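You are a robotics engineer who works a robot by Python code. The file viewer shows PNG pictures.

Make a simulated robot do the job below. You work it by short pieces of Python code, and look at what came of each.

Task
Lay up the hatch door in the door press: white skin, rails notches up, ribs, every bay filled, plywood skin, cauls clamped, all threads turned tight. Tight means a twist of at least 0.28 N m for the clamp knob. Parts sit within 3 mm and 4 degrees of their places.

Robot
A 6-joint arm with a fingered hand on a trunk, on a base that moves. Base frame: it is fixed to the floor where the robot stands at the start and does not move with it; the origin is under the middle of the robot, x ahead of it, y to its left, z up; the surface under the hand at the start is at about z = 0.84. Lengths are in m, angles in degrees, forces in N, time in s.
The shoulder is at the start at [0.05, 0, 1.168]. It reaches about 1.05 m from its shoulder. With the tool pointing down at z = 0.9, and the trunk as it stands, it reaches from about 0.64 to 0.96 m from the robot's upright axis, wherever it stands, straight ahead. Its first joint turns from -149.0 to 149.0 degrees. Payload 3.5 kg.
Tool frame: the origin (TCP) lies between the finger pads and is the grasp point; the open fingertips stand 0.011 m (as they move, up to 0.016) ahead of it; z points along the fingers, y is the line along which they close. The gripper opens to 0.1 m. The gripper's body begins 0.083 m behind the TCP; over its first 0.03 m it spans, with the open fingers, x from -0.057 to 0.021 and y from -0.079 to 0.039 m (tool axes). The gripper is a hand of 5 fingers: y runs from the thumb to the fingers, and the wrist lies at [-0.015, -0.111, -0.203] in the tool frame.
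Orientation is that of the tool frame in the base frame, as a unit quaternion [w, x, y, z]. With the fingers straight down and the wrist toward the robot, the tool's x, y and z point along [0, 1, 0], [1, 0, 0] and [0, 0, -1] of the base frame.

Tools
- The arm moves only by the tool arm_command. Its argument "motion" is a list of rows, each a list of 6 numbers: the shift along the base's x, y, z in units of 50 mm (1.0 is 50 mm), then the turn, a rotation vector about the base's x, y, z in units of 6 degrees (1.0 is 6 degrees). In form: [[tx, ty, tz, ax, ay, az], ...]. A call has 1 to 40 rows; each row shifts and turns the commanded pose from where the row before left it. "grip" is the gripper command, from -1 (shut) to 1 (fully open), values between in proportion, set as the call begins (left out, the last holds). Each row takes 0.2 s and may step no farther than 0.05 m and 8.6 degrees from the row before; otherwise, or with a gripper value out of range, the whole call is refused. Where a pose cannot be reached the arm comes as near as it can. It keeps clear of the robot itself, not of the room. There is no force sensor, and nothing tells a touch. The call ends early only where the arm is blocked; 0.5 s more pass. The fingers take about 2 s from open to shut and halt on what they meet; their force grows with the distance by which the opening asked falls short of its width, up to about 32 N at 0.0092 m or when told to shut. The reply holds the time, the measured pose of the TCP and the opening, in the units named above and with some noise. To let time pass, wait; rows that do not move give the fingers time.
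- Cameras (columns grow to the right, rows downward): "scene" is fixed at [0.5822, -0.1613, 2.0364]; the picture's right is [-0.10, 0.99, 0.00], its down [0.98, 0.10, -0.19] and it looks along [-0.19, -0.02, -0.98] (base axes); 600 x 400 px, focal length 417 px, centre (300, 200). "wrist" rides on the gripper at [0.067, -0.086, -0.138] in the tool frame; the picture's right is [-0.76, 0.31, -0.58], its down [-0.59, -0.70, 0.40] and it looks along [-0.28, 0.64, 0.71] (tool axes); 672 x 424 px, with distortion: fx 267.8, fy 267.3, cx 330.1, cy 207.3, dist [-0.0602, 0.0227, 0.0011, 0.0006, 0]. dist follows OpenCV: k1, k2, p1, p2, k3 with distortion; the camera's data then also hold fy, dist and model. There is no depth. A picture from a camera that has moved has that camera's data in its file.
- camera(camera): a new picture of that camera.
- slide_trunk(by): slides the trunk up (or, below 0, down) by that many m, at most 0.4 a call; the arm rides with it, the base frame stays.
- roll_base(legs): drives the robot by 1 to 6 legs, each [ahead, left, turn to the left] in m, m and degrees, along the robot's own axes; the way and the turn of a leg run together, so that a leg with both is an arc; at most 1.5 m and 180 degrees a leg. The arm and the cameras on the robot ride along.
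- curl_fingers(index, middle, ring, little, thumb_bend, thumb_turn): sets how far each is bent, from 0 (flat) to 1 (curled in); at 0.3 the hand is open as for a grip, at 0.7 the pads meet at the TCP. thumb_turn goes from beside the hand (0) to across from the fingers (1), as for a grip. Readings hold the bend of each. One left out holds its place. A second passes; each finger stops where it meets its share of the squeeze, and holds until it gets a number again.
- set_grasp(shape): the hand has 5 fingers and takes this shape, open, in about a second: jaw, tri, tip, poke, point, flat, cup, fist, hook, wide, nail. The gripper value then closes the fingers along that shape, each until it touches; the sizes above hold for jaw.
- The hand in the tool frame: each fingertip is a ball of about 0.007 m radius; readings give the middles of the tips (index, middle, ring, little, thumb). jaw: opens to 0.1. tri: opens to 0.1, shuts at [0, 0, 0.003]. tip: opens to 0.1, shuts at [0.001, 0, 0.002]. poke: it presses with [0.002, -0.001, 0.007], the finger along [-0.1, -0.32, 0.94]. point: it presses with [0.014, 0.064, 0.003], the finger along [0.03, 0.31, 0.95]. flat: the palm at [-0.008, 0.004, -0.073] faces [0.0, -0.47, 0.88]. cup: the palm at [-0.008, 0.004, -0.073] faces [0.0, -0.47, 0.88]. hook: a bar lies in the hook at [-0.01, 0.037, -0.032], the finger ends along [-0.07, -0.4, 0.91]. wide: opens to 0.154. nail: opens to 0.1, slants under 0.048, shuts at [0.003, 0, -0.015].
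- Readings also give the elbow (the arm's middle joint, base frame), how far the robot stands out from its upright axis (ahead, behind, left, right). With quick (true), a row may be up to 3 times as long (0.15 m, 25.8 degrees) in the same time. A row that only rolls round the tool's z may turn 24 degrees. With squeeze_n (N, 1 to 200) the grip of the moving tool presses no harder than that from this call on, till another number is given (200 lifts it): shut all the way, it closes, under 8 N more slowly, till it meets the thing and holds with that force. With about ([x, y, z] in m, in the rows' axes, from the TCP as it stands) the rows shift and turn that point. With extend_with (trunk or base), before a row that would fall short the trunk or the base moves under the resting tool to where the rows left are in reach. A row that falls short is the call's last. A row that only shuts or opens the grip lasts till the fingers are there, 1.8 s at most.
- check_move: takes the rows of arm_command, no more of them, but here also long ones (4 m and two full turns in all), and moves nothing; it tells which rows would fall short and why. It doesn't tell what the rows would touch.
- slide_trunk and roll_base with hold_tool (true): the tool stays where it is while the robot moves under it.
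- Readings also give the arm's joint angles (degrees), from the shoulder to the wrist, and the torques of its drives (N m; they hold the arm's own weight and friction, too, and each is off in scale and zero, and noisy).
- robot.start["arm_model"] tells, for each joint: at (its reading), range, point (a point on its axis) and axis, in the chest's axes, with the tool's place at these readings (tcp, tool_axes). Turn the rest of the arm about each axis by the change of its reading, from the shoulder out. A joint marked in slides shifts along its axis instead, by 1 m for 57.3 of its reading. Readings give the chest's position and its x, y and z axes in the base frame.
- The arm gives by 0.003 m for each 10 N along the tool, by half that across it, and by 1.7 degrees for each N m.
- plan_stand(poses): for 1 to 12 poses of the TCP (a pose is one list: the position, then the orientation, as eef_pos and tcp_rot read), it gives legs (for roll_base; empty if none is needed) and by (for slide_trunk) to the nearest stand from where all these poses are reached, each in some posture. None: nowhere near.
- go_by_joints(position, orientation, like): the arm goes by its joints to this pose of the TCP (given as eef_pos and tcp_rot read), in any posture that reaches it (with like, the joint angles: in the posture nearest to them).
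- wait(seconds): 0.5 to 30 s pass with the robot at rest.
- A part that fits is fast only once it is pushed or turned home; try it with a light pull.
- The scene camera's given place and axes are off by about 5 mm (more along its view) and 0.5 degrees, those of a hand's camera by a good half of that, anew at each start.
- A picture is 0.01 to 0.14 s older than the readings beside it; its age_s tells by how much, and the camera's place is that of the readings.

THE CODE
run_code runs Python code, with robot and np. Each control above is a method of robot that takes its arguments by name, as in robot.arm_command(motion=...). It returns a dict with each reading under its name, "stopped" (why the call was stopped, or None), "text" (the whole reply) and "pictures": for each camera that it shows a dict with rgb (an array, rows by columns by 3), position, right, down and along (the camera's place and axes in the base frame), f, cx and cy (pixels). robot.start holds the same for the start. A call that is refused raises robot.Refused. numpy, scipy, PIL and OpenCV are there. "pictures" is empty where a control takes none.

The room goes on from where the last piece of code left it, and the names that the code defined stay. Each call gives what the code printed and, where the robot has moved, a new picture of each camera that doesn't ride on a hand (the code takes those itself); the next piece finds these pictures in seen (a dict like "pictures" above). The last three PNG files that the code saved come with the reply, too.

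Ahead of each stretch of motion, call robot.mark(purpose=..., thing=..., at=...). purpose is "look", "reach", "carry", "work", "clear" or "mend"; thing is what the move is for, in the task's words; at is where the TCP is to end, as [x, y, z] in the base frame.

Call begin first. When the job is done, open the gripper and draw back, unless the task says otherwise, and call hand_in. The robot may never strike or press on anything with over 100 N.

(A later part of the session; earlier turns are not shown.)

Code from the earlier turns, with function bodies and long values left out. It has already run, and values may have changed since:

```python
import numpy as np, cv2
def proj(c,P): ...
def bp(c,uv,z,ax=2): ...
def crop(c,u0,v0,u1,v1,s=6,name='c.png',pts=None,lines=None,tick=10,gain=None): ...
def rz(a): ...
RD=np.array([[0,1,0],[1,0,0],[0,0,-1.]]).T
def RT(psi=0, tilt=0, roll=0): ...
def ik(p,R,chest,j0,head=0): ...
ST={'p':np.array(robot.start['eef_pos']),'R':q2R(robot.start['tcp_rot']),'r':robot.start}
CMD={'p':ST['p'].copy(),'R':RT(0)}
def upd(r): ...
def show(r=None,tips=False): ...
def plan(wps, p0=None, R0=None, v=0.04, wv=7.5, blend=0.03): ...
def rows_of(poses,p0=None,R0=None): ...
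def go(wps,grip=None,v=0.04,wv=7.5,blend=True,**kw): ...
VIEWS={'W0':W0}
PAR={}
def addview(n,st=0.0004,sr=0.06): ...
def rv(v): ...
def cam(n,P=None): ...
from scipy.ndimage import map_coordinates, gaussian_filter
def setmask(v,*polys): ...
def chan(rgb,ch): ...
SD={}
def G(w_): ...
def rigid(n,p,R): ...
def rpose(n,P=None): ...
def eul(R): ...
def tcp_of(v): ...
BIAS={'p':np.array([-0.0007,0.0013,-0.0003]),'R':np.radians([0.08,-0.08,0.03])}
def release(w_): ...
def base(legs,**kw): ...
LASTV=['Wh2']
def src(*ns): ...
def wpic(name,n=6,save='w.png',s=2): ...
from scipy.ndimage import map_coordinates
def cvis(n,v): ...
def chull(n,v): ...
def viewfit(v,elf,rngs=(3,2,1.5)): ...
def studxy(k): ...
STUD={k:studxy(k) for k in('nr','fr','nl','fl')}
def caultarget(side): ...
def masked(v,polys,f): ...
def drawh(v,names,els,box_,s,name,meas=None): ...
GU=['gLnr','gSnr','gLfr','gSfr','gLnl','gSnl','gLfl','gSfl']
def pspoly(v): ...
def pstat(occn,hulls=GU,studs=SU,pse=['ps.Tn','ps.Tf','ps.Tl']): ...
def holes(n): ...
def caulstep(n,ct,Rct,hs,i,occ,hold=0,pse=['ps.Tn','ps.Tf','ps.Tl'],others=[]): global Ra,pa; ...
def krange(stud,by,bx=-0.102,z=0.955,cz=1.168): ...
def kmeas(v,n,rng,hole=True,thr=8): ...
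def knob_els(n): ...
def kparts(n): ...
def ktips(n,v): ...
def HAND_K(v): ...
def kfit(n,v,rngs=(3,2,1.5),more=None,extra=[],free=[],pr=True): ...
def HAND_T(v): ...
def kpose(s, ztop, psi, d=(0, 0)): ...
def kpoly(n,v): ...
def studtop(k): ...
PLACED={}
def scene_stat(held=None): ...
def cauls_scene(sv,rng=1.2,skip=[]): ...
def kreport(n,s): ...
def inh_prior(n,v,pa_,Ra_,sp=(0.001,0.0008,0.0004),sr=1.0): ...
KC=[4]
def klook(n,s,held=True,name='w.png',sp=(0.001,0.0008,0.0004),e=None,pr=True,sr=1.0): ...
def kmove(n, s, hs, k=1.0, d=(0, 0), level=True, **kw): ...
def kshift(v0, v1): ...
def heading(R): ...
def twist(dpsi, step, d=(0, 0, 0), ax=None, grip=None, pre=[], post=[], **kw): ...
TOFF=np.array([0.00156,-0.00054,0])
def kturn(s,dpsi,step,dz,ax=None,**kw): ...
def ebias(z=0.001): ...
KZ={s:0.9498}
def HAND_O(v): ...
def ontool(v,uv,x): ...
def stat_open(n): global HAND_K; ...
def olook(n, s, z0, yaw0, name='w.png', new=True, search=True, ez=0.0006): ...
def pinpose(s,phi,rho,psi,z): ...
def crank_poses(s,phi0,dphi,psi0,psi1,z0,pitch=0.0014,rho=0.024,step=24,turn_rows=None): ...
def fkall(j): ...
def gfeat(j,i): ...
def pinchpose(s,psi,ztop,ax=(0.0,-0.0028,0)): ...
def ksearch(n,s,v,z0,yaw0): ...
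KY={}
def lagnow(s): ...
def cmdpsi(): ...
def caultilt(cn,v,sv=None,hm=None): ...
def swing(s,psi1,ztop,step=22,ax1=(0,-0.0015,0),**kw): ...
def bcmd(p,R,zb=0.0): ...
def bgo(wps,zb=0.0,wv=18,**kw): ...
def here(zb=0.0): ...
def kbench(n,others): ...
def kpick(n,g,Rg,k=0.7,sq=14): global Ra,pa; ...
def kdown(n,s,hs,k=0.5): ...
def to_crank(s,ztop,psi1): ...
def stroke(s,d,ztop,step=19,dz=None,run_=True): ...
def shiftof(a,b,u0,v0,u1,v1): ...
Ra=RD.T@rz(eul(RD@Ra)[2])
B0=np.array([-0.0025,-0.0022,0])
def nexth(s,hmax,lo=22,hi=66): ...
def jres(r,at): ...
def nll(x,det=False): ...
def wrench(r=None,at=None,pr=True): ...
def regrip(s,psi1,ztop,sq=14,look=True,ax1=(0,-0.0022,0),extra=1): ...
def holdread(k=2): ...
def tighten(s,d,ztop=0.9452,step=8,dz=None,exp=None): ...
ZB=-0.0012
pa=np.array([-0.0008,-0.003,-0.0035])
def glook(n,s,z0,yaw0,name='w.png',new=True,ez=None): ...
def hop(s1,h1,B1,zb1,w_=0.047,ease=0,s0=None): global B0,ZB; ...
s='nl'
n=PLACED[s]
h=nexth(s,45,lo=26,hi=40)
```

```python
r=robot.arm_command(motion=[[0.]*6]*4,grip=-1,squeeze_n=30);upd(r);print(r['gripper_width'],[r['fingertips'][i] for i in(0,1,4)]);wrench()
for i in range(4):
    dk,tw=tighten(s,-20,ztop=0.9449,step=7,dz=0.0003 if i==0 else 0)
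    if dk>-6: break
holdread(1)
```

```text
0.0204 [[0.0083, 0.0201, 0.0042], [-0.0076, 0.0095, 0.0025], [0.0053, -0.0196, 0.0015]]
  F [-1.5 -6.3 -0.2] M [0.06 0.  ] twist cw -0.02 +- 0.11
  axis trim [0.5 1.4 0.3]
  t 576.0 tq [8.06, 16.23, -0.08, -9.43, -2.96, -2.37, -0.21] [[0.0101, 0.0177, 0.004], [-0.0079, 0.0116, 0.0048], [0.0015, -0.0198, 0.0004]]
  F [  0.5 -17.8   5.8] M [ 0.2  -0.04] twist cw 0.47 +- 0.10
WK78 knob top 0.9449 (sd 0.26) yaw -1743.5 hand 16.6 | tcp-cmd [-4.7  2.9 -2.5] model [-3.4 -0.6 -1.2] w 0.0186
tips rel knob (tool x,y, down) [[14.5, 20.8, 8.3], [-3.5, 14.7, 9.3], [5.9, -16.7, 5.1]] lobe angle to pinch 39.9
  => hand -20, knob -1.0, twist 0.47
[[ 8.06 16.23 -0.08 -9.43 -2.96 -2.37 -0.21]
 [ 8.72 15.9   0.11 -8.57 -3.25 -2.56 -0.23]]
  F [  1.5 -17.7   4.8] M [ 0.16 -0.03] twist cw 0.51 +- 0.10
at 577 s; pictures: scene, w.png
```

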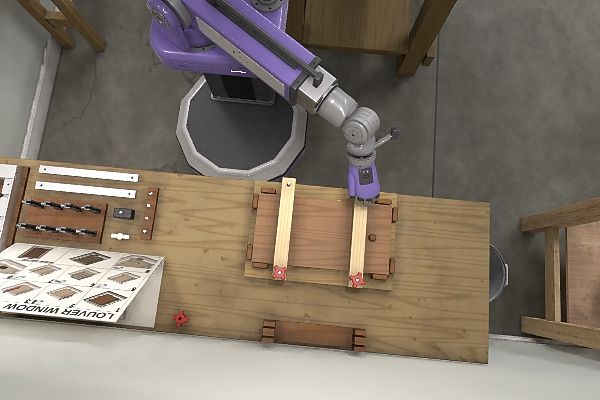

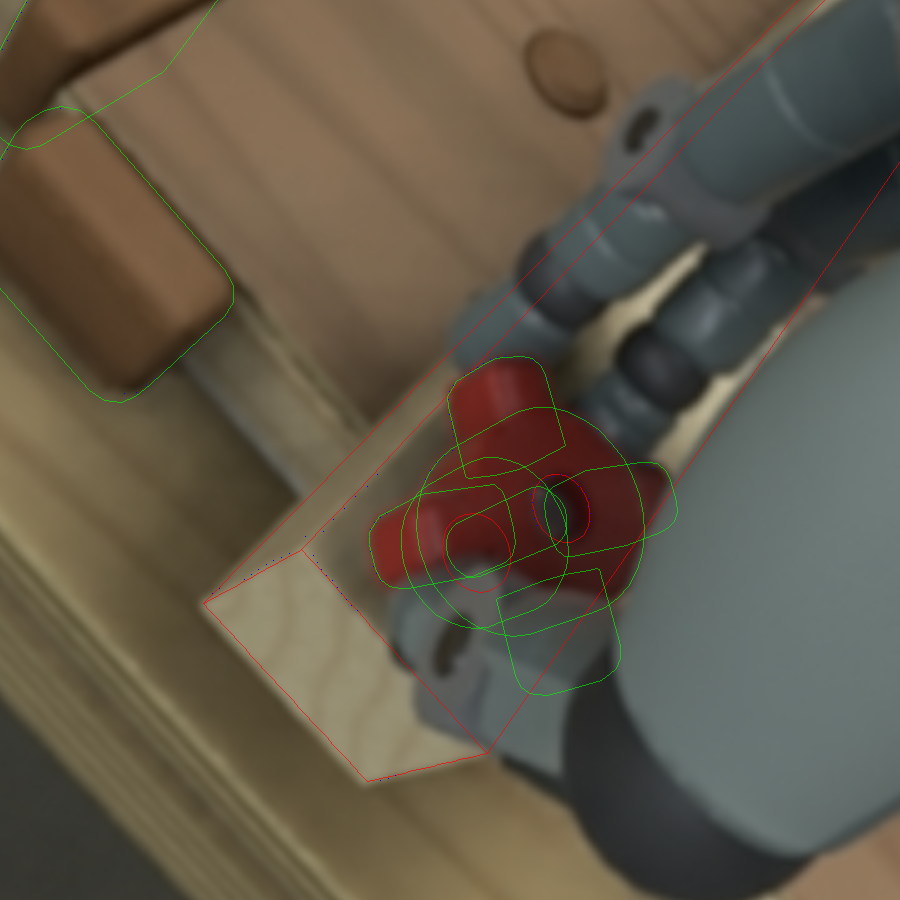

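```python
dk,tw=tighten(s,-8,ztop=0.9449,step=4,dz=0);holdread(1)
```

```text
axis trim [0. 0. 0.]
  t 577.4 tq [8.95, 13.22, -0.02, -11.07, -2.96, -4.23, -0.12] [[0.0101, 0.0177, 0.004], [-0.0088, 0.0131, 0.0041], [0.0012, -0.0202, 0.0007]]
  F [ -0.3 -21.1   0.4] M [ 0.11 -0.03] twist cw 0.88 +- 0.10
WK79 knob top 0.9452 (sd 0.26) yaw -1747.4 hand 9.3 | tcp-cmd [-3.8  3.7 -2.7] model [-3.2 -0.5 -1.2] w 0.0191
tips rel knob (tool x,y, down) [[15.1, 21.2, 8.7], [-3.8, 16.6, 9.0], [6.2, -16.7, 5.8]] lobe angle to pinch 43.2
  => hand -8, knob -4.0, twist 0.88
[[  8.95  13.22  -0.02 -11.07  -2.96  -4.23  -0.12]
 [  8.21  13.9    0.   -11.25  -2.52  -4.17  -0.08]]
  F [ -1.2 -20.8   0.9] M [ 0.11 -0.01] twist cw 0.89 +- 0.10
at 578 s; pictures: scene, w.png
```

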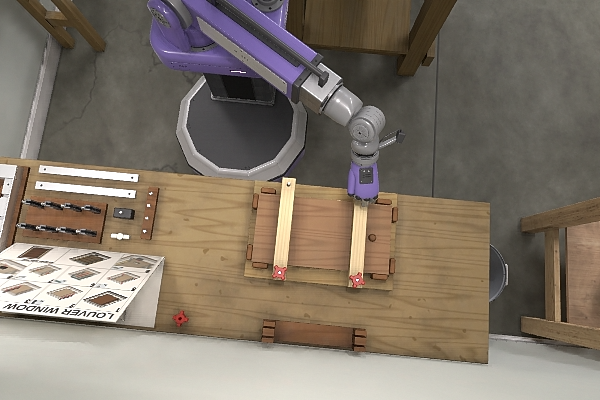

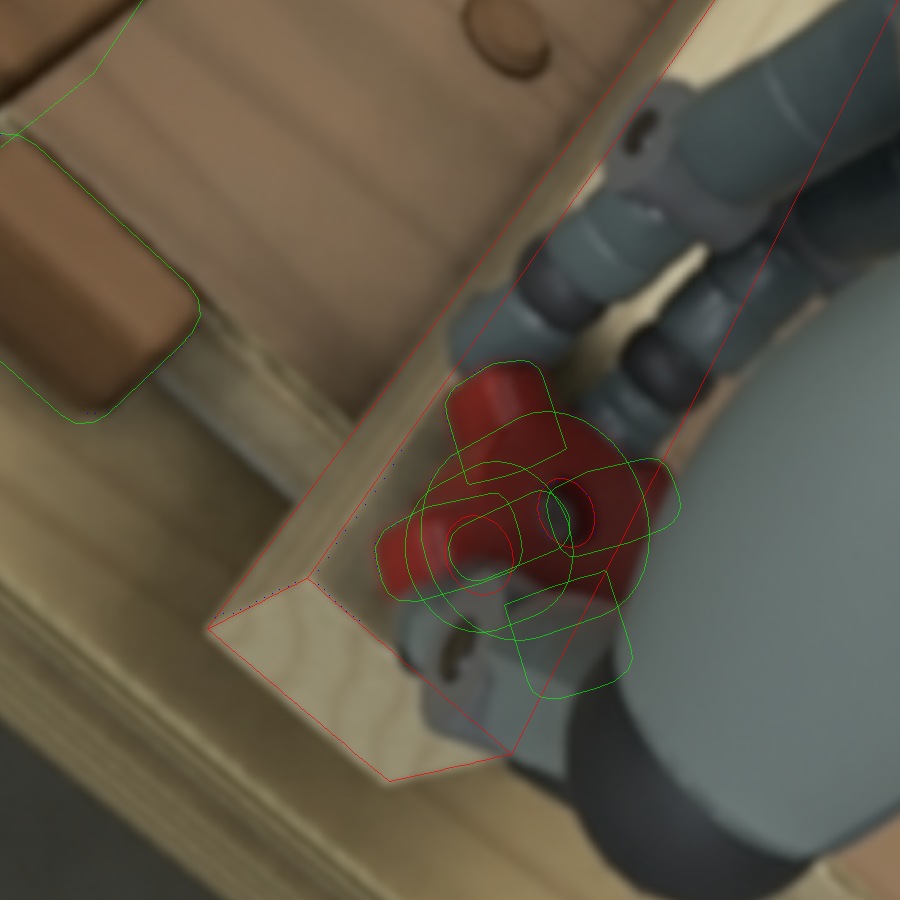

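```python
Rk4=RT(-60);Rk4=rv(Rk4[:,1]*np.radians(7))@Rk4;print('up axis of hand',np.round(-Rk4[:,2],3))
n='Kfr';k0,Rk=rpose(n);g=k0+Rk4@[0,0.0012,0]+[0,0,-0.0033]
print({k:krange(k,-0.68) for k in('nr','fr')})
p,R=here(ZB);robot.mark(purpose='clear',thing='clamp knob',at=[float(p[0]),float(p[1]),0.97])
twist(16,8,ax=pa+TOFF,grip=G(0.045),hold=3,quiet=True);print('open',ST['r']['gripper_width'])
p,R=here(ZB)
robot.mark(purpose='reach',thing='clamp knob',at=[float(x) for x in g])
bgo([(p+[0,0,0.026],R,0.013),([0.46,-0.09,0.988],RT(-10),0.04),([0.665,-0.255,0.975],Rk4,0.04)],zb=-0.001,wv=8.3)
base([[0.0,-0.19,0]]);print(ST['r']['chest position'])
KC[0]+=1;v='WK%d'%KC[0];wpic(v,save=None);addview(v,0.0015,0.15);setmask(v,HAND_K(v))
m=viewfit(v,lambda r:kmeas(v,n,r),rngs=(5,4,3,2,1.5));LASTV[0]=v
drawh(v,kparts(n),[n+'.h'],(60,60,560,424),2,'w.png',meas=m)
```

```text
up axis of hand [-0.106 -0.061  0.993]
{'nr': (51, [(-69, 171)]), 'fr': (37, [(-68, 127)])}
open 0.0511
t 583.0 p [0.6629, -0.2533, 0.9731] err mm [-3.5  0.9 -2.7] deg [-0.34 -0.15  0.14] w 0.0481 stop None
  j [-26.6, 90.5, 0.0, 12.4, -36.9, -82.7, 91.2] tq [2.26, 21.48, -0.02, 0.12, -0.93, 0.13, -0.05] base [-0.1007, -0.4879, 0.1] chest z 1.1681
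t 584.9 p [0.6618, -0.4437, 0.9725] err mm [-2.  -1.  -0.5] deg [-0.15 -0.1   0.3 ] w 0.0481 stop None
  j [-26.6, 90.5, 0.0, 12.3, -36.9, -82.8, 91.2] tq [2.6, 22.05, -0.03, 0.01, -0.83, 0.21, -0.08] base [-0.102, -0.6743, -0.4] chest z 1.1676
[-0.1009, -0.6724, 1.1676] [1.0, -0.0071, -0.0009]
[-0.1009, -0.6724, 1.1676]
n 85 med|r| 0.112 out 0.012
tcp [ 0.6629 -0.4433  0.9751] - cmd [-0.9 -0.6  2.1] [-0.06 -0.24  0.34] view [0.2 0.6 2.4] sd [0.67 0.67 0.73]
at 585 s; pictures: scene, w.png
```

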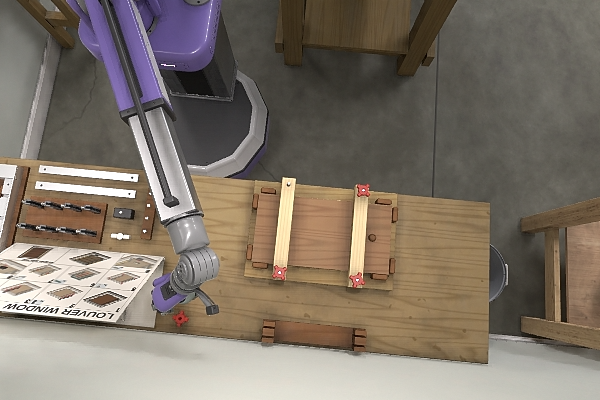

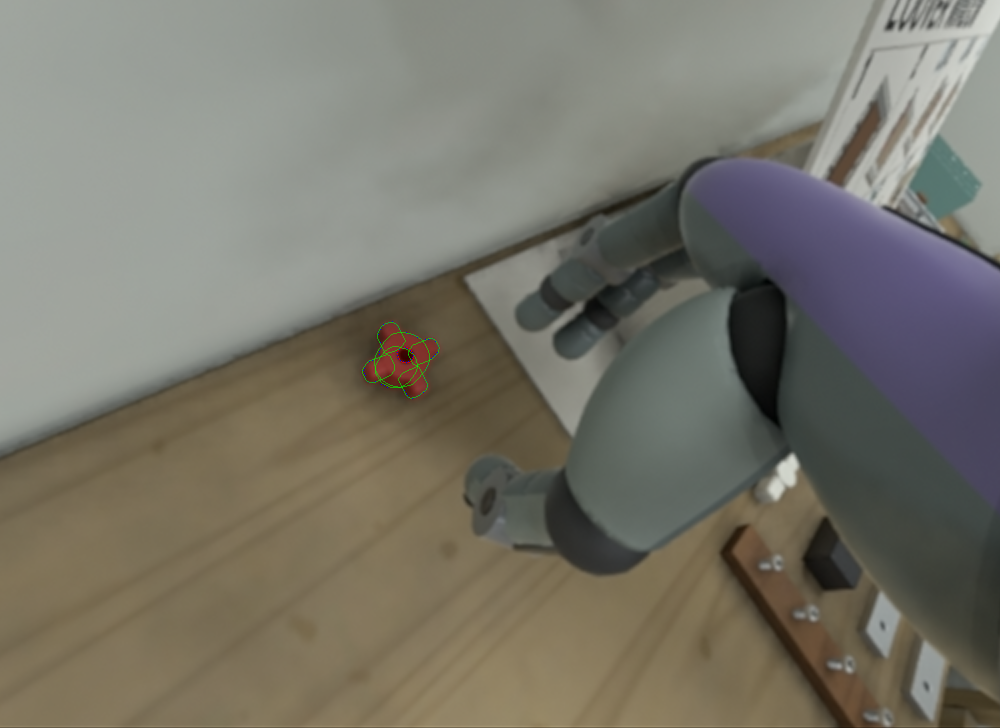

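```python
B0=np.array([-0.0022,-0.0020,0]);ZB=0.0
bgo([(g+[-0.022,0.008,0.065],Rk4,0.035),(g+[-0.007,0.001,0.035],Rk4,0.022),(g+[-0.004,0,0.021],Rk4,0.012)],zb=0.0,wv=8.3,grip=G(0.036))
v=kbench(n,[]);wrench()
print('wall',np.round(bp(cam(v),np.array([[190.,205],[250,186]]),0.838),4))
crop(VIEWS[v],180,120,440,360,s=4,name='a.png',tick=20,gain=0.7)
```

```text
t 586.2 p [0.7115, -0.4724, 0.8767] err mm [-1.7 -1.3 -1.6] deg [ 0.12 -0.15  0.39] w 0.0324 stop None
  j [-22.7, 83.0, 0.0, 14.5, -37.1, -74.0, 92.3] tq [2.3, 22.91, 0.07, -2.67, -0.92, 0.2, 0.0] base [-0.102, -0.674, -0.4] chest z 1.1676
n 107 med|r| 0.196 out 0.0
tcp [ 0.7134 -0.4735  0.8768] - cmd [ 0.2 -2.3 -1.5] [-0.09 -0.31  0.21] view [ 1.6 -1.6 -1. ] sd [0.44 0.42 0.4 ]
tips rel knob (tool x,y, down) [[6.4, 26.2, -13.3], [-10.7, 26.4, -10.3], [-2.9, -25.1, -13.5]] lobe angle to pinch 54.4
  vs model [ 1.3 -1.6 -1.7]
  F [-0.4 -0.1 -0. ] M [ 0.   -0.07] twist cw -0.03 +- 0.09
wall [[ 0.793  -0.4308  0.838 ]
 [ 0.7918 -0.4779  0.838 ]]
at 586 s; pictures: scene, w.png, a.png
```

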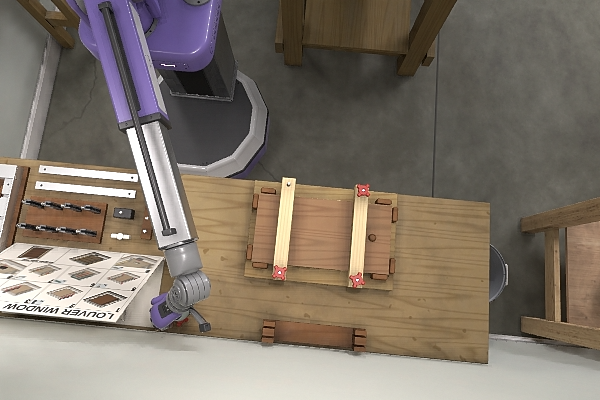

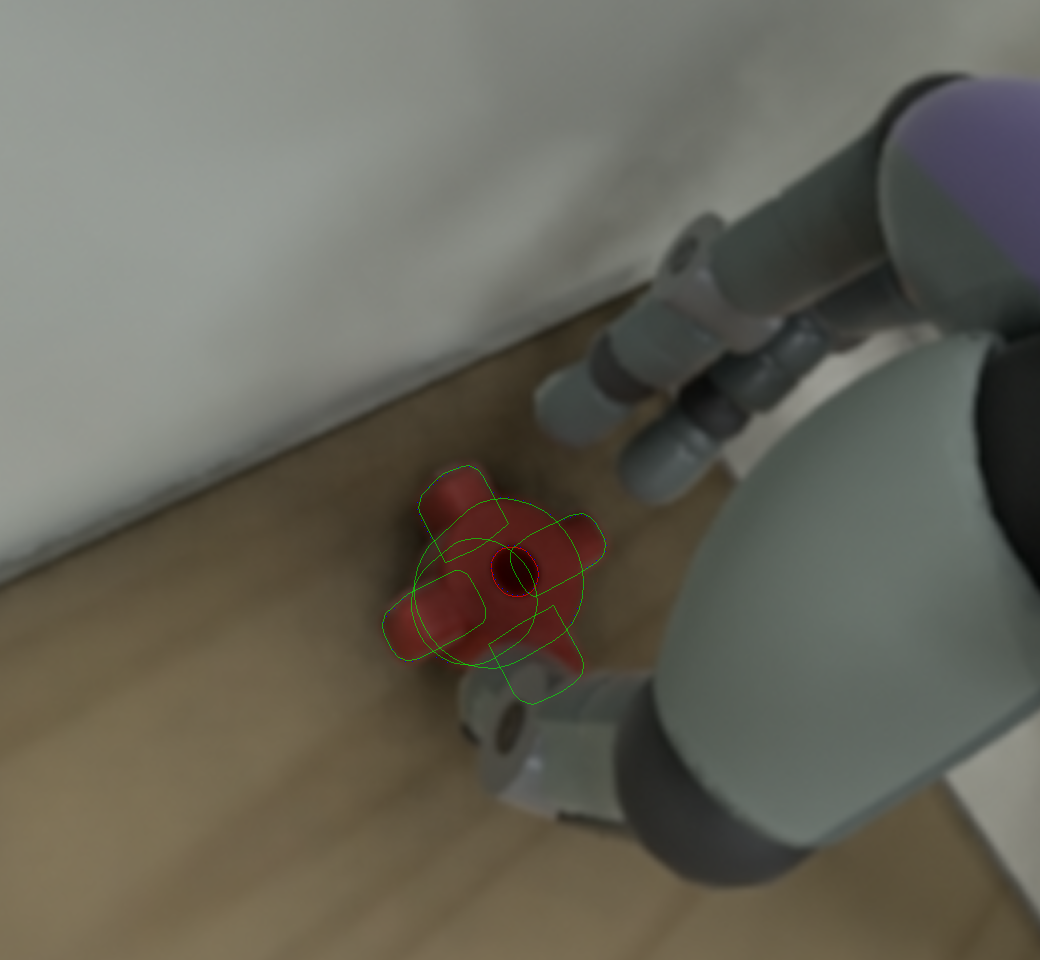

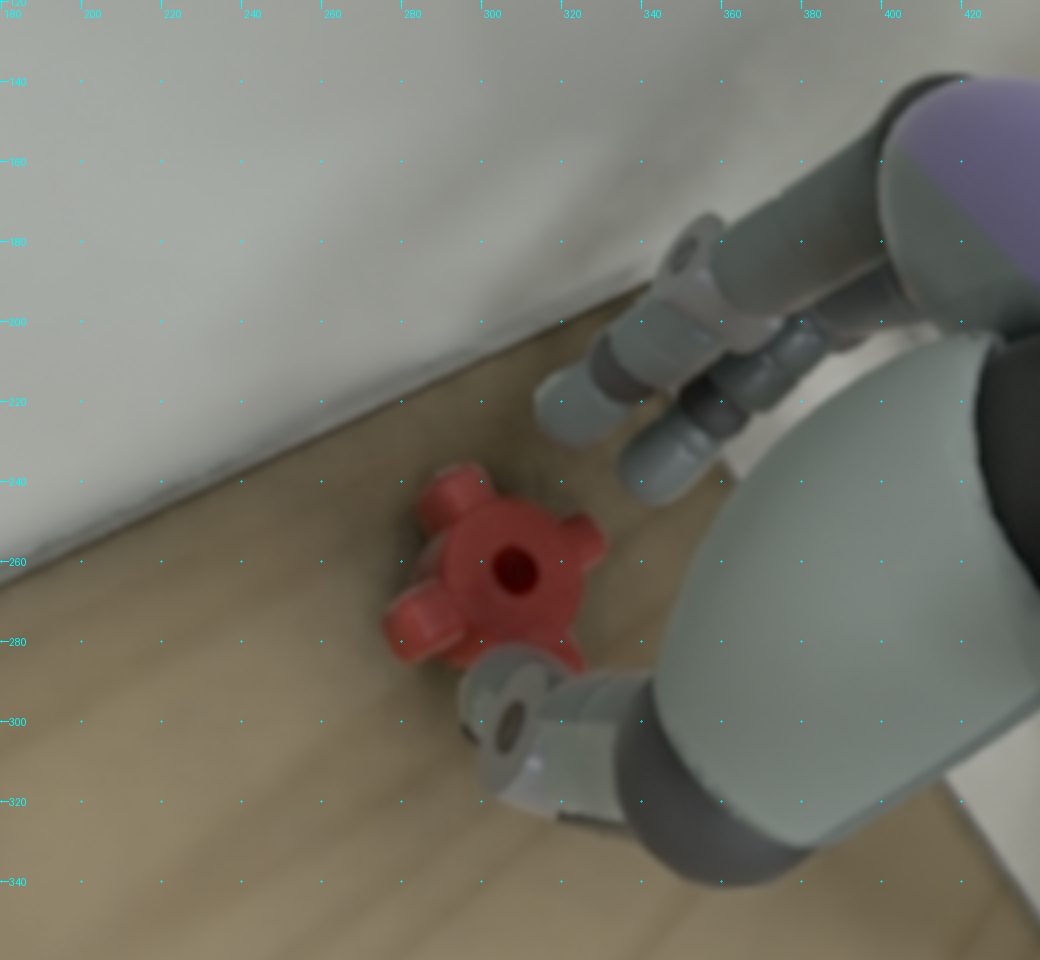

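```python
print(ST['r']['gripper_width'],ST['r']['eef_pos'])
robot.mark(purpose='reach',thing='clamp knob',at=[float(x) for x in g])
kpick(n,g,Rk4);show(tips=True);wrench();print(pa,eul(RD@Ra))
wpic('tmp',save='w.png')
```

```text
0.0324 [0.7115, -0.4724, 0.8767]
t 587.1 p [0.7142, -0.4706, 0.858] err mm [-2.1 -0.6 -0.6] deg [ 0.01 -0.18  0.38] w 0.0324 stop None
  j [-22.7, 81.5, 0.0, 14.8, -37.4, -72.8, 93.2] tq [2.5, 23.39, -0.09, -3.01, -0.92, 0.14, -0.03] base [-0.102, -0.6741, -0.4] chest z 1.1676
grab t 588.8 w 0.0246 tips [[0.0089, 0.0139, 0.0024], [-0.0089, 0.0209, 0.0041], [-0.0002, -0.0203, 0.0016]] bend [0.66, 0.59, 0.99, 1.0, 0.6, 1.0]
n 98 med|r| 0.200 out 0.031
Kfr [ 0.7163 -0.4704  0.8608] rpy [ 1.27  0.7  -0.36] | in hand [ 1.3 -1.8 -3.5] [-2.64  6.77 59.31] view [ 0.7 -1.8 -0.9] sd [0.08 0.12 0.17] [0.4 0.6 0.3]
tips rel knob (tool x,y, down) [[8.3, 15.7, 5.0], [-9.2, 22.7, 9.0], [-0.8, -18.5, 5.2]] lobe angle to pinch 59.5
t 588.8 p [0.7142, -0.4706, 0.8582] err mm [-2.1 -0.6 -0.4] deg [ 0.12 -0.15  0.39] w 0.0246 stop None
  j [-22.7, 81.6, 0.0, 14.8, -37.4, -72.8, 93.2] tq [2.46, 23.16, -0.1, -2.9, -0.91, 0.12, -0.01] base [-0.102, -0.6741, -0.4] chest z 1.1676
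  tips [[0.0089, 0.0139, 0.0024], [-0.0089, 0.0209, 0.0041], [-0.0231, -0.0194, -0.0494], [-0.0316, -0.0185, -0.0588], [-0.0002, -0.0203, 0.0016]] bend [0.66, 0.59, 0.99, 1.0, 0.6, 1.0]
  F [-0.1 -0.2 -0.1] M [-0.  0.] twist cw 0.00 +- 0.09
[ 0.00130512 -0.00184311 -0.00353606] [-2.64  6.77 59.31]
at 589 s; pictures: scene, a.png, w.png
```

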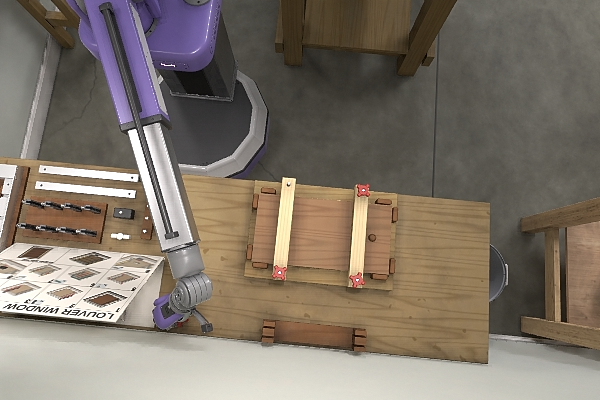

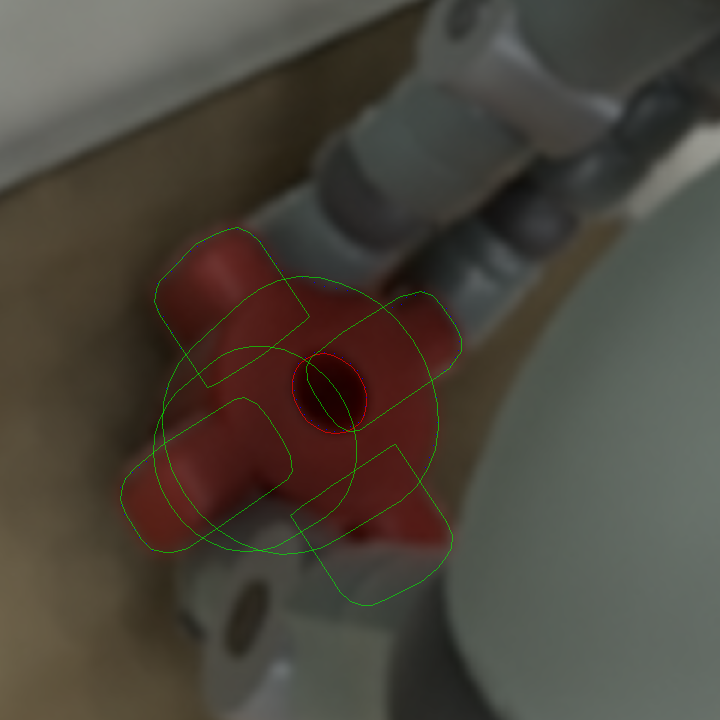

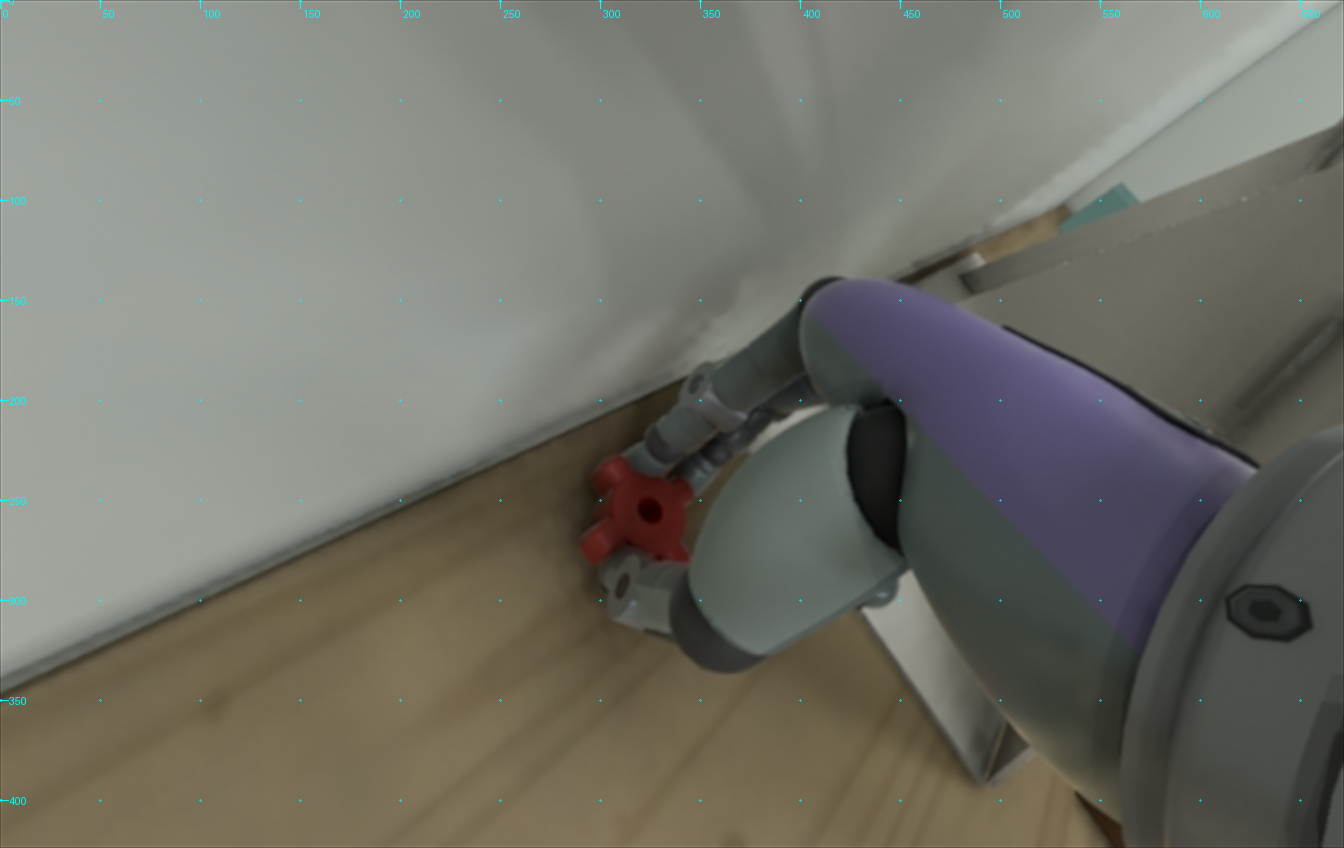

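```python
s='nr'
p0,R0=here(-0.0006)
pg,Rg=kpose(s,0.970,160)
print(pg,heading(Rg),eul(RD@Rg) if False else '')
tiltR=RT(160).T@Rg
def Rh(h): return RT(h)@tiltR
w=[(p0+[-0.002,0.001,0.02],R0,0.012),(p0+[-0.04,0.025,0.075],R0,0.03),(np.array([0.60,-0.40,0.985]),Rh(-20),0.04),(np.array([0.46,-0.31,1.0]),Rh(70),0.04),(pg+[0,0,0.02],Rg,0.04),(pg,Rg,0.012)]
ww=[bcmd(x[0],x[1],-0.0006)+tuple(x[2:]) for x in w]
P_=plan(ww,wv=8.4);rows=rows_of(P_);print(len(rows));print(robot.check_move(motion=rows[:40])['text'])
for (p,R) in P_[::2]: print(np.round(p,3),round(heading(R),1))
```

```text
[ 0.33115411 -0.21094697  0.96636729] 159.7747564253698 
32
would fall short: row 25, 26, 27, 28, 29, 30, 31 (row 25: the arm would meet the robot's body; short by 0.012 m and 6.0 degrees; another posture of the arm reaches the last pose; with extend_with the robot looks for a place from which the rows are in reach)
fingertips at the last pose, as now bent (base frame): [[0.315, -0.212, 0.965], [0.314, -0.193, 0.962], [0.36, -0.188, 1.013], [0.362, -0.179, 1.021], [0.35, -0.216, 0.964]]
[ 0.715 -0.469  0.871] -60.3
[ 0.693 -0.456  0.909] -60.3
[ 0.662 -0.436  0.944] -52.4
[ 0.63  -0.417  0.966] -35.7
[ 0.6   -0.398  0.984] -19.0
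[ 0.574 -0.381  0.988] -2.3
[ 0.548 -0.364  0.991] 14.5
[ 0.523 -0.347  0.994] 31.2
[ 0.497 -0.33   0.997] 48.0
[ 0.471 -0.313  1.   ] 64.7
[ 0.447 -0.295  0.999] 81.4
[ 0.422 -0.276  0.996] 98.2
[ 0.398 -0.257  0.994] 114.9
[ 0.374 -0.238  0.991] 131.6
[ 0.349 -0.22   0.988] 148.4
[ 0.334 -0.207  0.979] 159.4
at 589 s; pictures: scene
```

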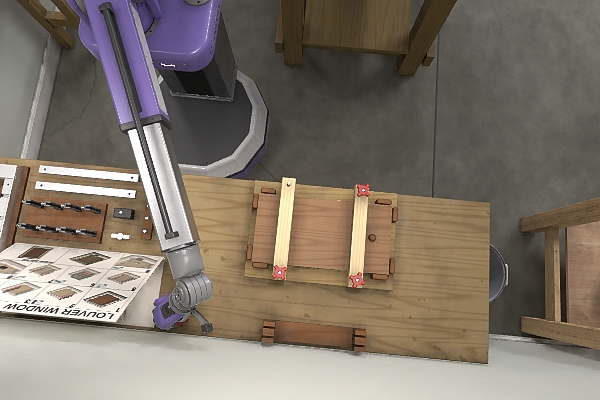

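```python
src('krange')
def tryp(hE,hm=70,pm=(0.46,-0.31,1.0)):
    pg,Rg=kpose(s,0.970,hE)
    w=[(p0+[-0.002,0.001,0.02],R0,0.012),(p0+[-0.04,0.025,0.075],R0,0.03),(np.array([0.60,-0.40,0.985]),Rh(-20),0.04),(np.array(pm),Rh(hm),0.04),(pg+[0,0,0.02],Rg,0.04),(pg,Rg,0.012)]
    ww=[bcmd(x[0],x[1],-0.0006)+tuple(x[2:]) for x in w]
    P_=plan(ww,wv=8.4);rows=rows_of(P_);t=robot.check_move(motion=rows[:40])['text'];print(hE,hm,len(rows),t.split('\n')[0][:200]);return w
for hE in (160,150,140,130,120): tryp(hE)
tryp(160,60,(0.40,-0.26,1.0));tryp(160,100,(0.46,-0.31,1.0))
```

```text
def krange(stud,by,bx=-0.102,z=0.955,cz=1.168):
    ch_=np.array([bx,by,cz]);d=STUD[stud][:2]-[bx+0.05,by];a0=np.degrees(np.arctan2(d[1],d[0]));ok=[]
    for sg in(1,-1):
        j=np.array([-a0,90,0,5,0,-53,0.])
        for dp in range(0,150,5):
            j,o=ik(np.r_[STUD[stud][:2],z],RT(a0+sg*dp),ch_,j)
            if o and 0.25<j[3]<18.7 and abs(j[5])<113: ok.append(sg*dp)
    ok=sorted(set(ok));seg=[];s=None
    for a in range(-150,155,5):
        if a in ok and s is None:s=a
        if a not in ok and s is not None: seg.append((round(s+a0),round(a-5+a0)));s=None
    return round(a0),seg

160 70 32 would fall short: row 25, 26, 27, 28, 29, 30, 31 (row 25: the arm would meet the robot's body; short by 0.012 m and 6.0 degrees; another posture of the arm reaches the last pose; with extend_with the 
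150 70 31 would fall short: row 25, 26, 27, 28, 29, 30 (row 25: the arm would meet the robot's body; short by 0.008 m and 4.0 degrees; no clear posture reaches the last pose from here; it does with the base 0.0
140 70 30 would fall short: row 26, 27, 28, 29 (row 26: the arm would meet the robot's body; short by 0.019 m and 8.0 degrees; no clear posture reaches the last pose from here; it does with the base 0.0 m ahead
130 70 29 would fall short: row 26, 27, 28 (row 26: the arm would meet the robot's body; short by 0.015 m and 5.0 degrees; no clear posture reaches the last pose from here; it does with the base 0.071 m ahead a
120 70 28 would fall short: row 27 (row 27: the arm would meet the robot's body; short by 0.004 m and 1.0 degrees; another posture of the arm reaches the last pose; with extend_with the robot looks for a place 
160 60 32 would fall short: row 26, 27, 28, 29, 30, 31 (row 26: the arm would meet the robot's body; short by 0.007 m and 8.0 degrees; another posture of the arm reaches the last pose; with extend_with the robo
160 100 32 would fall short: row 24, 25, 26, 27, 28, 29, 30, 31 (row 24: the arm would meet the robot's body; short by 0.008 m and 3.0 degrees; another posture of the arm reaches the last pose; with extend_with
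at 589 s; pictures: scene
```

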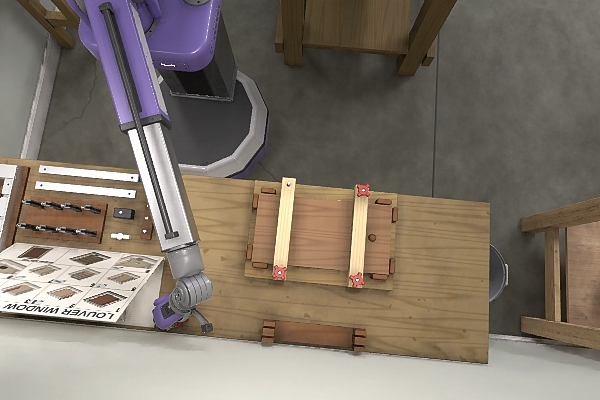

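```python
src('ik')
def chk(wl):
    ww=[bcmd(x[0],x[1],-0.0006)+tuple(x[2:]) for x in wl]
    P_=plan(ww,v=0.14,wv=24,blend=False);rows=rows_of(P_);t=robot.check_move(motion=rows[:40])['text'];return len(rows),t.split('\n')[0][:130],P_
ch_=np.array([-0.102,-0.674,1.168])
for z in (0.942,0.966,0.99):
  for tilt in (0,1):
    out=[]
    for h in (-66,-30,0,40,80,110,120,130,145,160,166):
        Rg=Rh(h) if tilt else RT(h)
        wl=[(np.array([0.60,-0.40,0.985]),RT(-20)),(np.array([0.40,-0.26,0.97]),RT(min(h,60))),(np.r_[STUD['nr'][:2],z],RT(min(h,60))),(np.r_[STUD['nr'][:2],z],RT((h+min(h,60))/2)),(np.r_[STUD['nr'][:2],z],Rg)]
        N,t,P_=chk(wl);out.append((h,'ok' if 'every row' in t else t[17:60]))
    print(z,tilt,out)
for h in (-66,0,80,120,160):
    j,o=ik(np.r_[STUD['nr'][:2],0.966],Rh(h),ch_,np.array([-45,90,0,5,0,-53,0.]));j2,o2=ik(np.r_[STUD['nr'][:2],0.966],RT(h),ch_,np.array([-45,90,0,5,0,-53,0.]));print(h,np.round(j,1),o,np.round(j2,1),o2)
```

```text
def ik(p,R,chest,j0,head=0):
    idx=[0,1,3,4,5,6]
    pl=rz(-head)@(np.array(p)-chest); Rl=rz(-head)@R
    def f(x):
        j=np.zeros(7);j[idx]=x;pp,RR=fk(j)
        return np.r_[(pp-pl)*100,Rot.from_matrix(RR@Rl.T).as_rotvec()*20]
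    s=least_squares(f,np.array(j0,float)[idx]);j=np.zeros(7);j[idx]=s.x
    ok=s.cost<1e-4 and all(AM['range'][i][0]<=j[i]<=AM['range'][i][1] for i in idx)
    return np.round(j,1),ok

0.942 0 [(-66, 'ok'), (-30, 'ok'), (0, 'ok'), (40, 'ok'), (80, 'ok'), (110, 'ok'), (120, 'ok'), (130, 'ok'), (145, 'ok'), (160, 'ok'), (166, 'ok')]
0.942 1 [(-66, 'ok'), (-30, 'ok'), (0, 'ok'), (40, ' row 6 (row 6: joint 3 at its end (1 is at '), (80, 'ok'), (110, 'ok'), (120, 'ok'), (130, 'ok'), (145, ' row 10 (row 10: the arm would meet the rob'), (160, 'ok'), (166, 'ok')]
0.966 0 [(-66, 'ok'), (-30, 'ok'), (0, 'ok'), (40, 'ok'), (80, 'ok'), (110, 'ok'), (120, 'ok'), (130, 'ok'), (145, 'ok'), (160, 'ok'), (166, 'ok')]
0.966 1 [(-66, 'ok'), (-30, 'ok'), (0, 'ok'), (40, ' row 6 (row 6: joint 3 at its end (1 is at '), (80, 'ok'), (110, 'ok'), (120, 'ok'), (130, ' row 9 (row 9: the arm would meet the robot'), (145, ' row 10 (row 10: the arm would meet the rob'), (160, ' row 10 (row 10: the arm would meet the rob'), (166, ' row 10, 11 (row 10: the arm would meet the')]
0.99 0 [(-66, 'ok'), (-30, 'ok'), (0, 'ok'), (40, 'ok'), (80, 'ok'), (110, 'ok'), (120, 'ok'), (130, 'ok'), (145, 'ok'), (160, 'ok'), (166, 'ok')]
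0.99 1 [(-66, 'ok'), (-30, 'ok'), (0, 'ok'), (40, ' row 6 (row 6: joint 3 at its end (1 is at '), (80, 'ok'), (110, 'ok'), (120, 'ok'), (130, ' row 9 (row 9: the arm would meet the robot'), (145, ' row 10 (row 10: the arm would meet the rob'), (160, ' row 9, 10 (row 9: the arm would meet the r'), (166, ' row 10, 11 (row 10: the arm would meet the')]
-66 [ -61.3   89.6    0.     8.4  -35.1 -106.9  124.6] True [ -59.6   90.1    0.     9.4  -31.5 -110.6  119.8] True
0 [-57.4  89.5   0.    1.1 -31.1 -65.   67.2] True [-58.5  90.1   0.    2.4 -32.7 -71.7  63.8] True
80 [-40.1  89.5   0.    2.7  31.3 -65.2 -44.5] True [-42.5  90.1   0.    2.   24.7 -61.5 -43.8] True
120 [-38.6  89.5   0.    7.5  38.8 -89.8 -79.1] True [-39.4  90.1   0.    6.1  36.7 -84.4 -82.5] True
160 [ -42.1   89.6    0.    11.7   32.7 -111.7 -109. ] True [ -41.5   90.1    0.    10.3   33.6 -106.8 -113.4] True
at 589 s; pictures: scene
```

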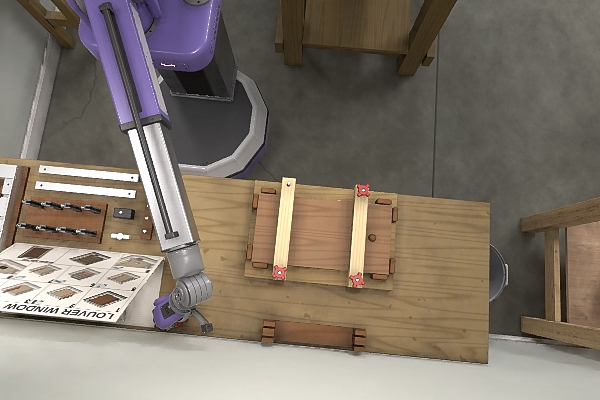

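```python
pg,Rg=kpose(s,0.970,2)
w=[(p0+[-0.002,0.001,0.02],R0,0.012),(p0+[-0.04,0.025,0.075],R0,0.03),(np.array([0.58,-0.385,0.99]),Rh(-38),0.045),(np.array([0.42,-0.275,1.0]),Rh(-10),0.045),(pg+[0,0,0.02],Rg,0.035),(pg,Rg,0.012)]
robot.mark(purpose='carry',thing='clamp knob',at=[float(x) for x in pg])
bgo(w,zb=-0.0006,wv=8.3);wrench()
klook(n,s,e=ebias(-0.0006));print([ST['r']['fingertips'][i] for i in(0,1,4)])
```

```text
t 593.0 p [0.3349, -0.2132, 0.9678] err mm [-2.5 -0.5  1. ] deg [0.28 0.17 0.18] w 0.0246 stop None
  j [-57.0, 89.8, 0.0, 0.9, -29.6, -63.6, 64.6] tq [2.51, 15.35, -0.12, -0.19, -0.67, 0.7, -0.03] base [-0.102, -0.6741, -0.4] chest z 1.1678
  F [ 0.4 -0.3 -1.5] M [ 0.09 -0.07] twist cw -0.08 +- 0.10
n 361 med|r| 0.144 out 0.025
Kfr [ 0.3322 -0.213   0.9725] rpy [-0.1  -0.21 60.95] | in hand [ 1.4 -1.4 -3.1] [-3.22  6.7  59.11] view [ 0.1 -0.   2.4] sd [0.18 0.12 0.33] [0.5 0.5 0.3]
  knob bottom - stud top [-0.4 -0.5  8.9] top [-0.4 -0.6 30.6] rpy [-0.1  -0.21 60.95]
tips rel knob (tool x,y, down) [[8.1, 15.3, 4.3], [-9.5, 22.3, 7.1], [-1.0, -18.9, 5.2]] lobe angle to pinch 59.3
  tcp-cmd [-3.7 -1.2  2.4]
[[0.0089, 0.0139, 0.0024], [-0.009, 0.0208, 0.003], [-0.0002, -0.0203, 0.0016]]
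at 593 s; pictures: scene, w.png
```

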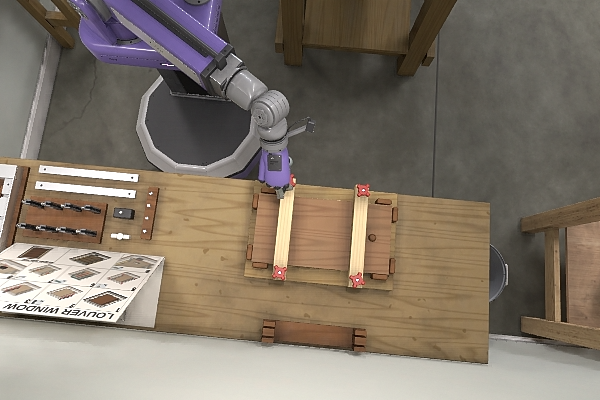

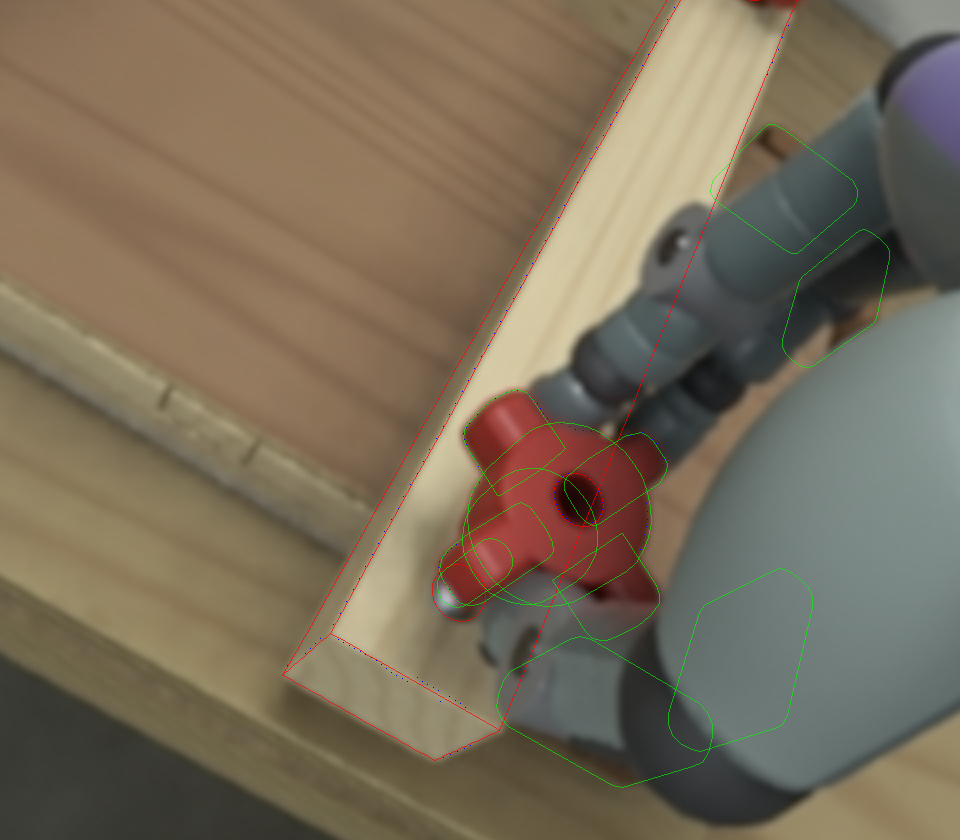

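```python
kmove(n,s,[(0.003,0.006)],k=1.0,level=False);wrench()
klook(n,s,e=np.array([-0.0035,-0.001,0.001]))
```

```text
t 593.6 p [0.3348, -0.214, 0.9622] err mm [-2.9 -1.8  1.3] deg [0.28 0.17 0.18] w 0.0246 stop None
  j [-56.9, 89.0, 0.0, 1.0, -29.8, -63.0, 65.0] tq [2.11, 16.16, 0.03, -0.77, -0.66, 0.59, -0.07] base [-0.102, -0.6741, -0.4] chest z 1.1678
  F [-0.6 -0.5  0. ] M [ 0.01 -0.07] twist cw -0.06 +- 0.10
n 340 med|r| 0.170 out 0.038
Kfr [ 0.3334 -0.2119  0.966 ] rpy [-0.1  -0.5  60.87] | in hand [ 1.5 -1.5 -3.2] [-3.3   6.42 59.07] view [1.3 1.7 1.3] sd [0.18 0.12 0.32] [0.5 0.5 0.3]
  knob bottom - stud top [0.9 0.7 2.4] top [ 0.7  0.5 24. ] rpy [-0.1  -0.5  60.87]
tips rel knob (tool x,y, down) [[8.1, 15.5, 4.4], [-9.6, 22.4, 7.2], [-1.0, -18.7, 5.3]] lobe angle to pinch 59.3
  tcp-cmd [-2.8 -0.7  1.7]
at 594 s; pictures: scene, w.png
```

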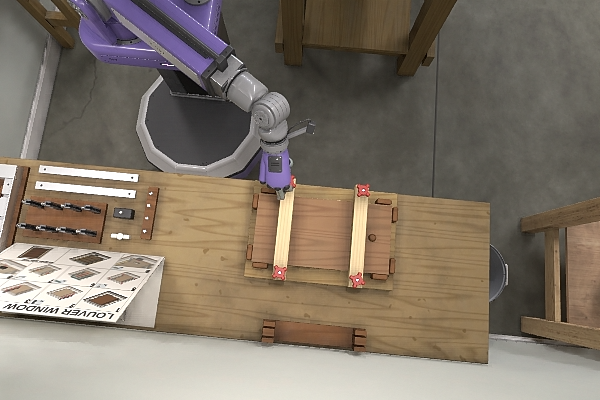

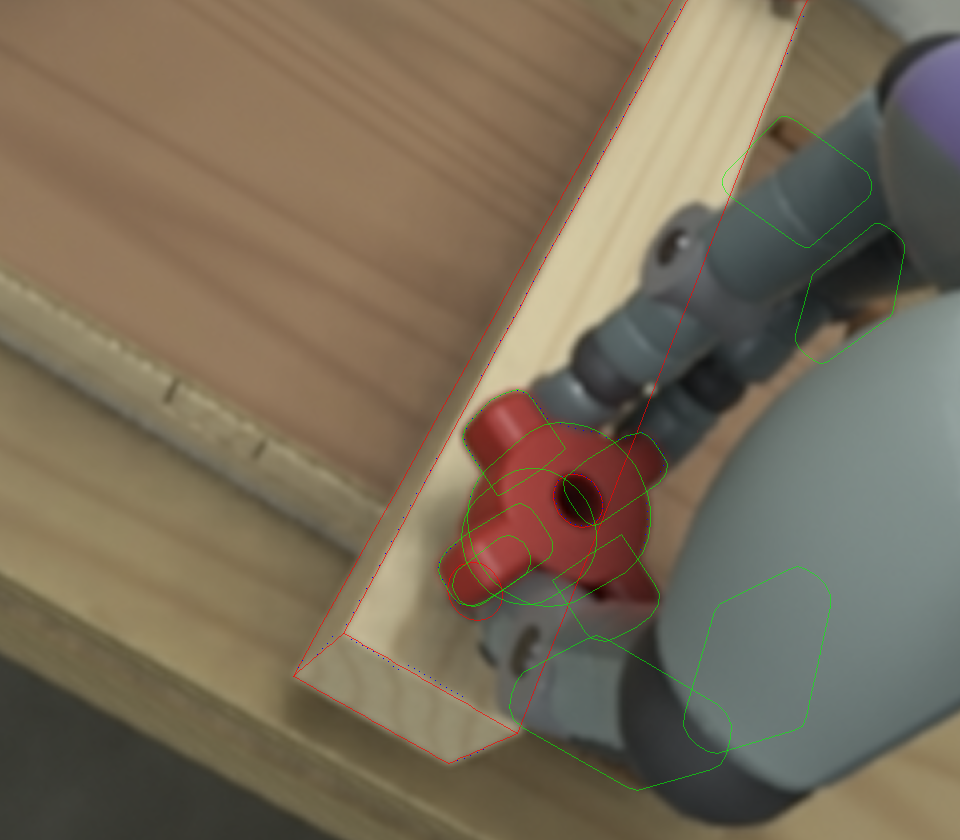

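```python
kmove(n,s,[(0.0,0.002),(-0.004,0.002),(-0.008,0.004)],k=0.55,level=False);wrench()
klook(n,s,e=np.array([-0.003,-0.001,0.001]));print([ST['r']['fingertips'][i] for i in(0,1,4)])
```

```text
t 594.8 p [0.3349, -0.213, 0.9511] err mm [-2.4 -0.4  0.6] deg [0.28 0.17 0.18] w 0.0245 stop None
  j [-57.0, 87.9, 0.0, 1.0, -30.0, -62.0, 65.6] tq [2.76, 15.97, 0.05, 0.24, -0.88, 0.89, 0.02] base [-0.102, -0.6741, -0.4] chest z 1.1678
  F [ 2.   0.7 -1.3] M [ 0.02 -0.05] twist cw -0.03 +- 0.10
n 311 med|r| 0.183 out 0.023
Kfr [ 0.3326 -0.2123  0.9561] rpy [ 1.000e-02 -2.400e-01  6.163e+01] | in hand [ 1.4 -1.5 -3.1] [-3.07  6.74 59.74] view [0.6 0.7 1.8] sd [0.18 0.13 0.33] [0.5 0.5 0.3]
  knob bottom - stud top [-0.   0.2 -7.5] top [-0.1  0.1 14.1] rpy [ 1.000e-02 -2.400e-01  6.163e+01]
tips rel knob (tool x,y, down) [[8.1, 15.5, 4.3], [-9.5, 22.5, 7.1], [-1.0, -18.7, 5.2]] lobe angle to pinch 60.0
  tcp-cmd [-3.1 -0.6  2.3]
[[0.0089, 0.0139, 0.0024], [-0.009, 0.0208, 0.003], [-0.0002, -0.0203, 0.0016]]
at 595 s; pictures: scene, w.png
```

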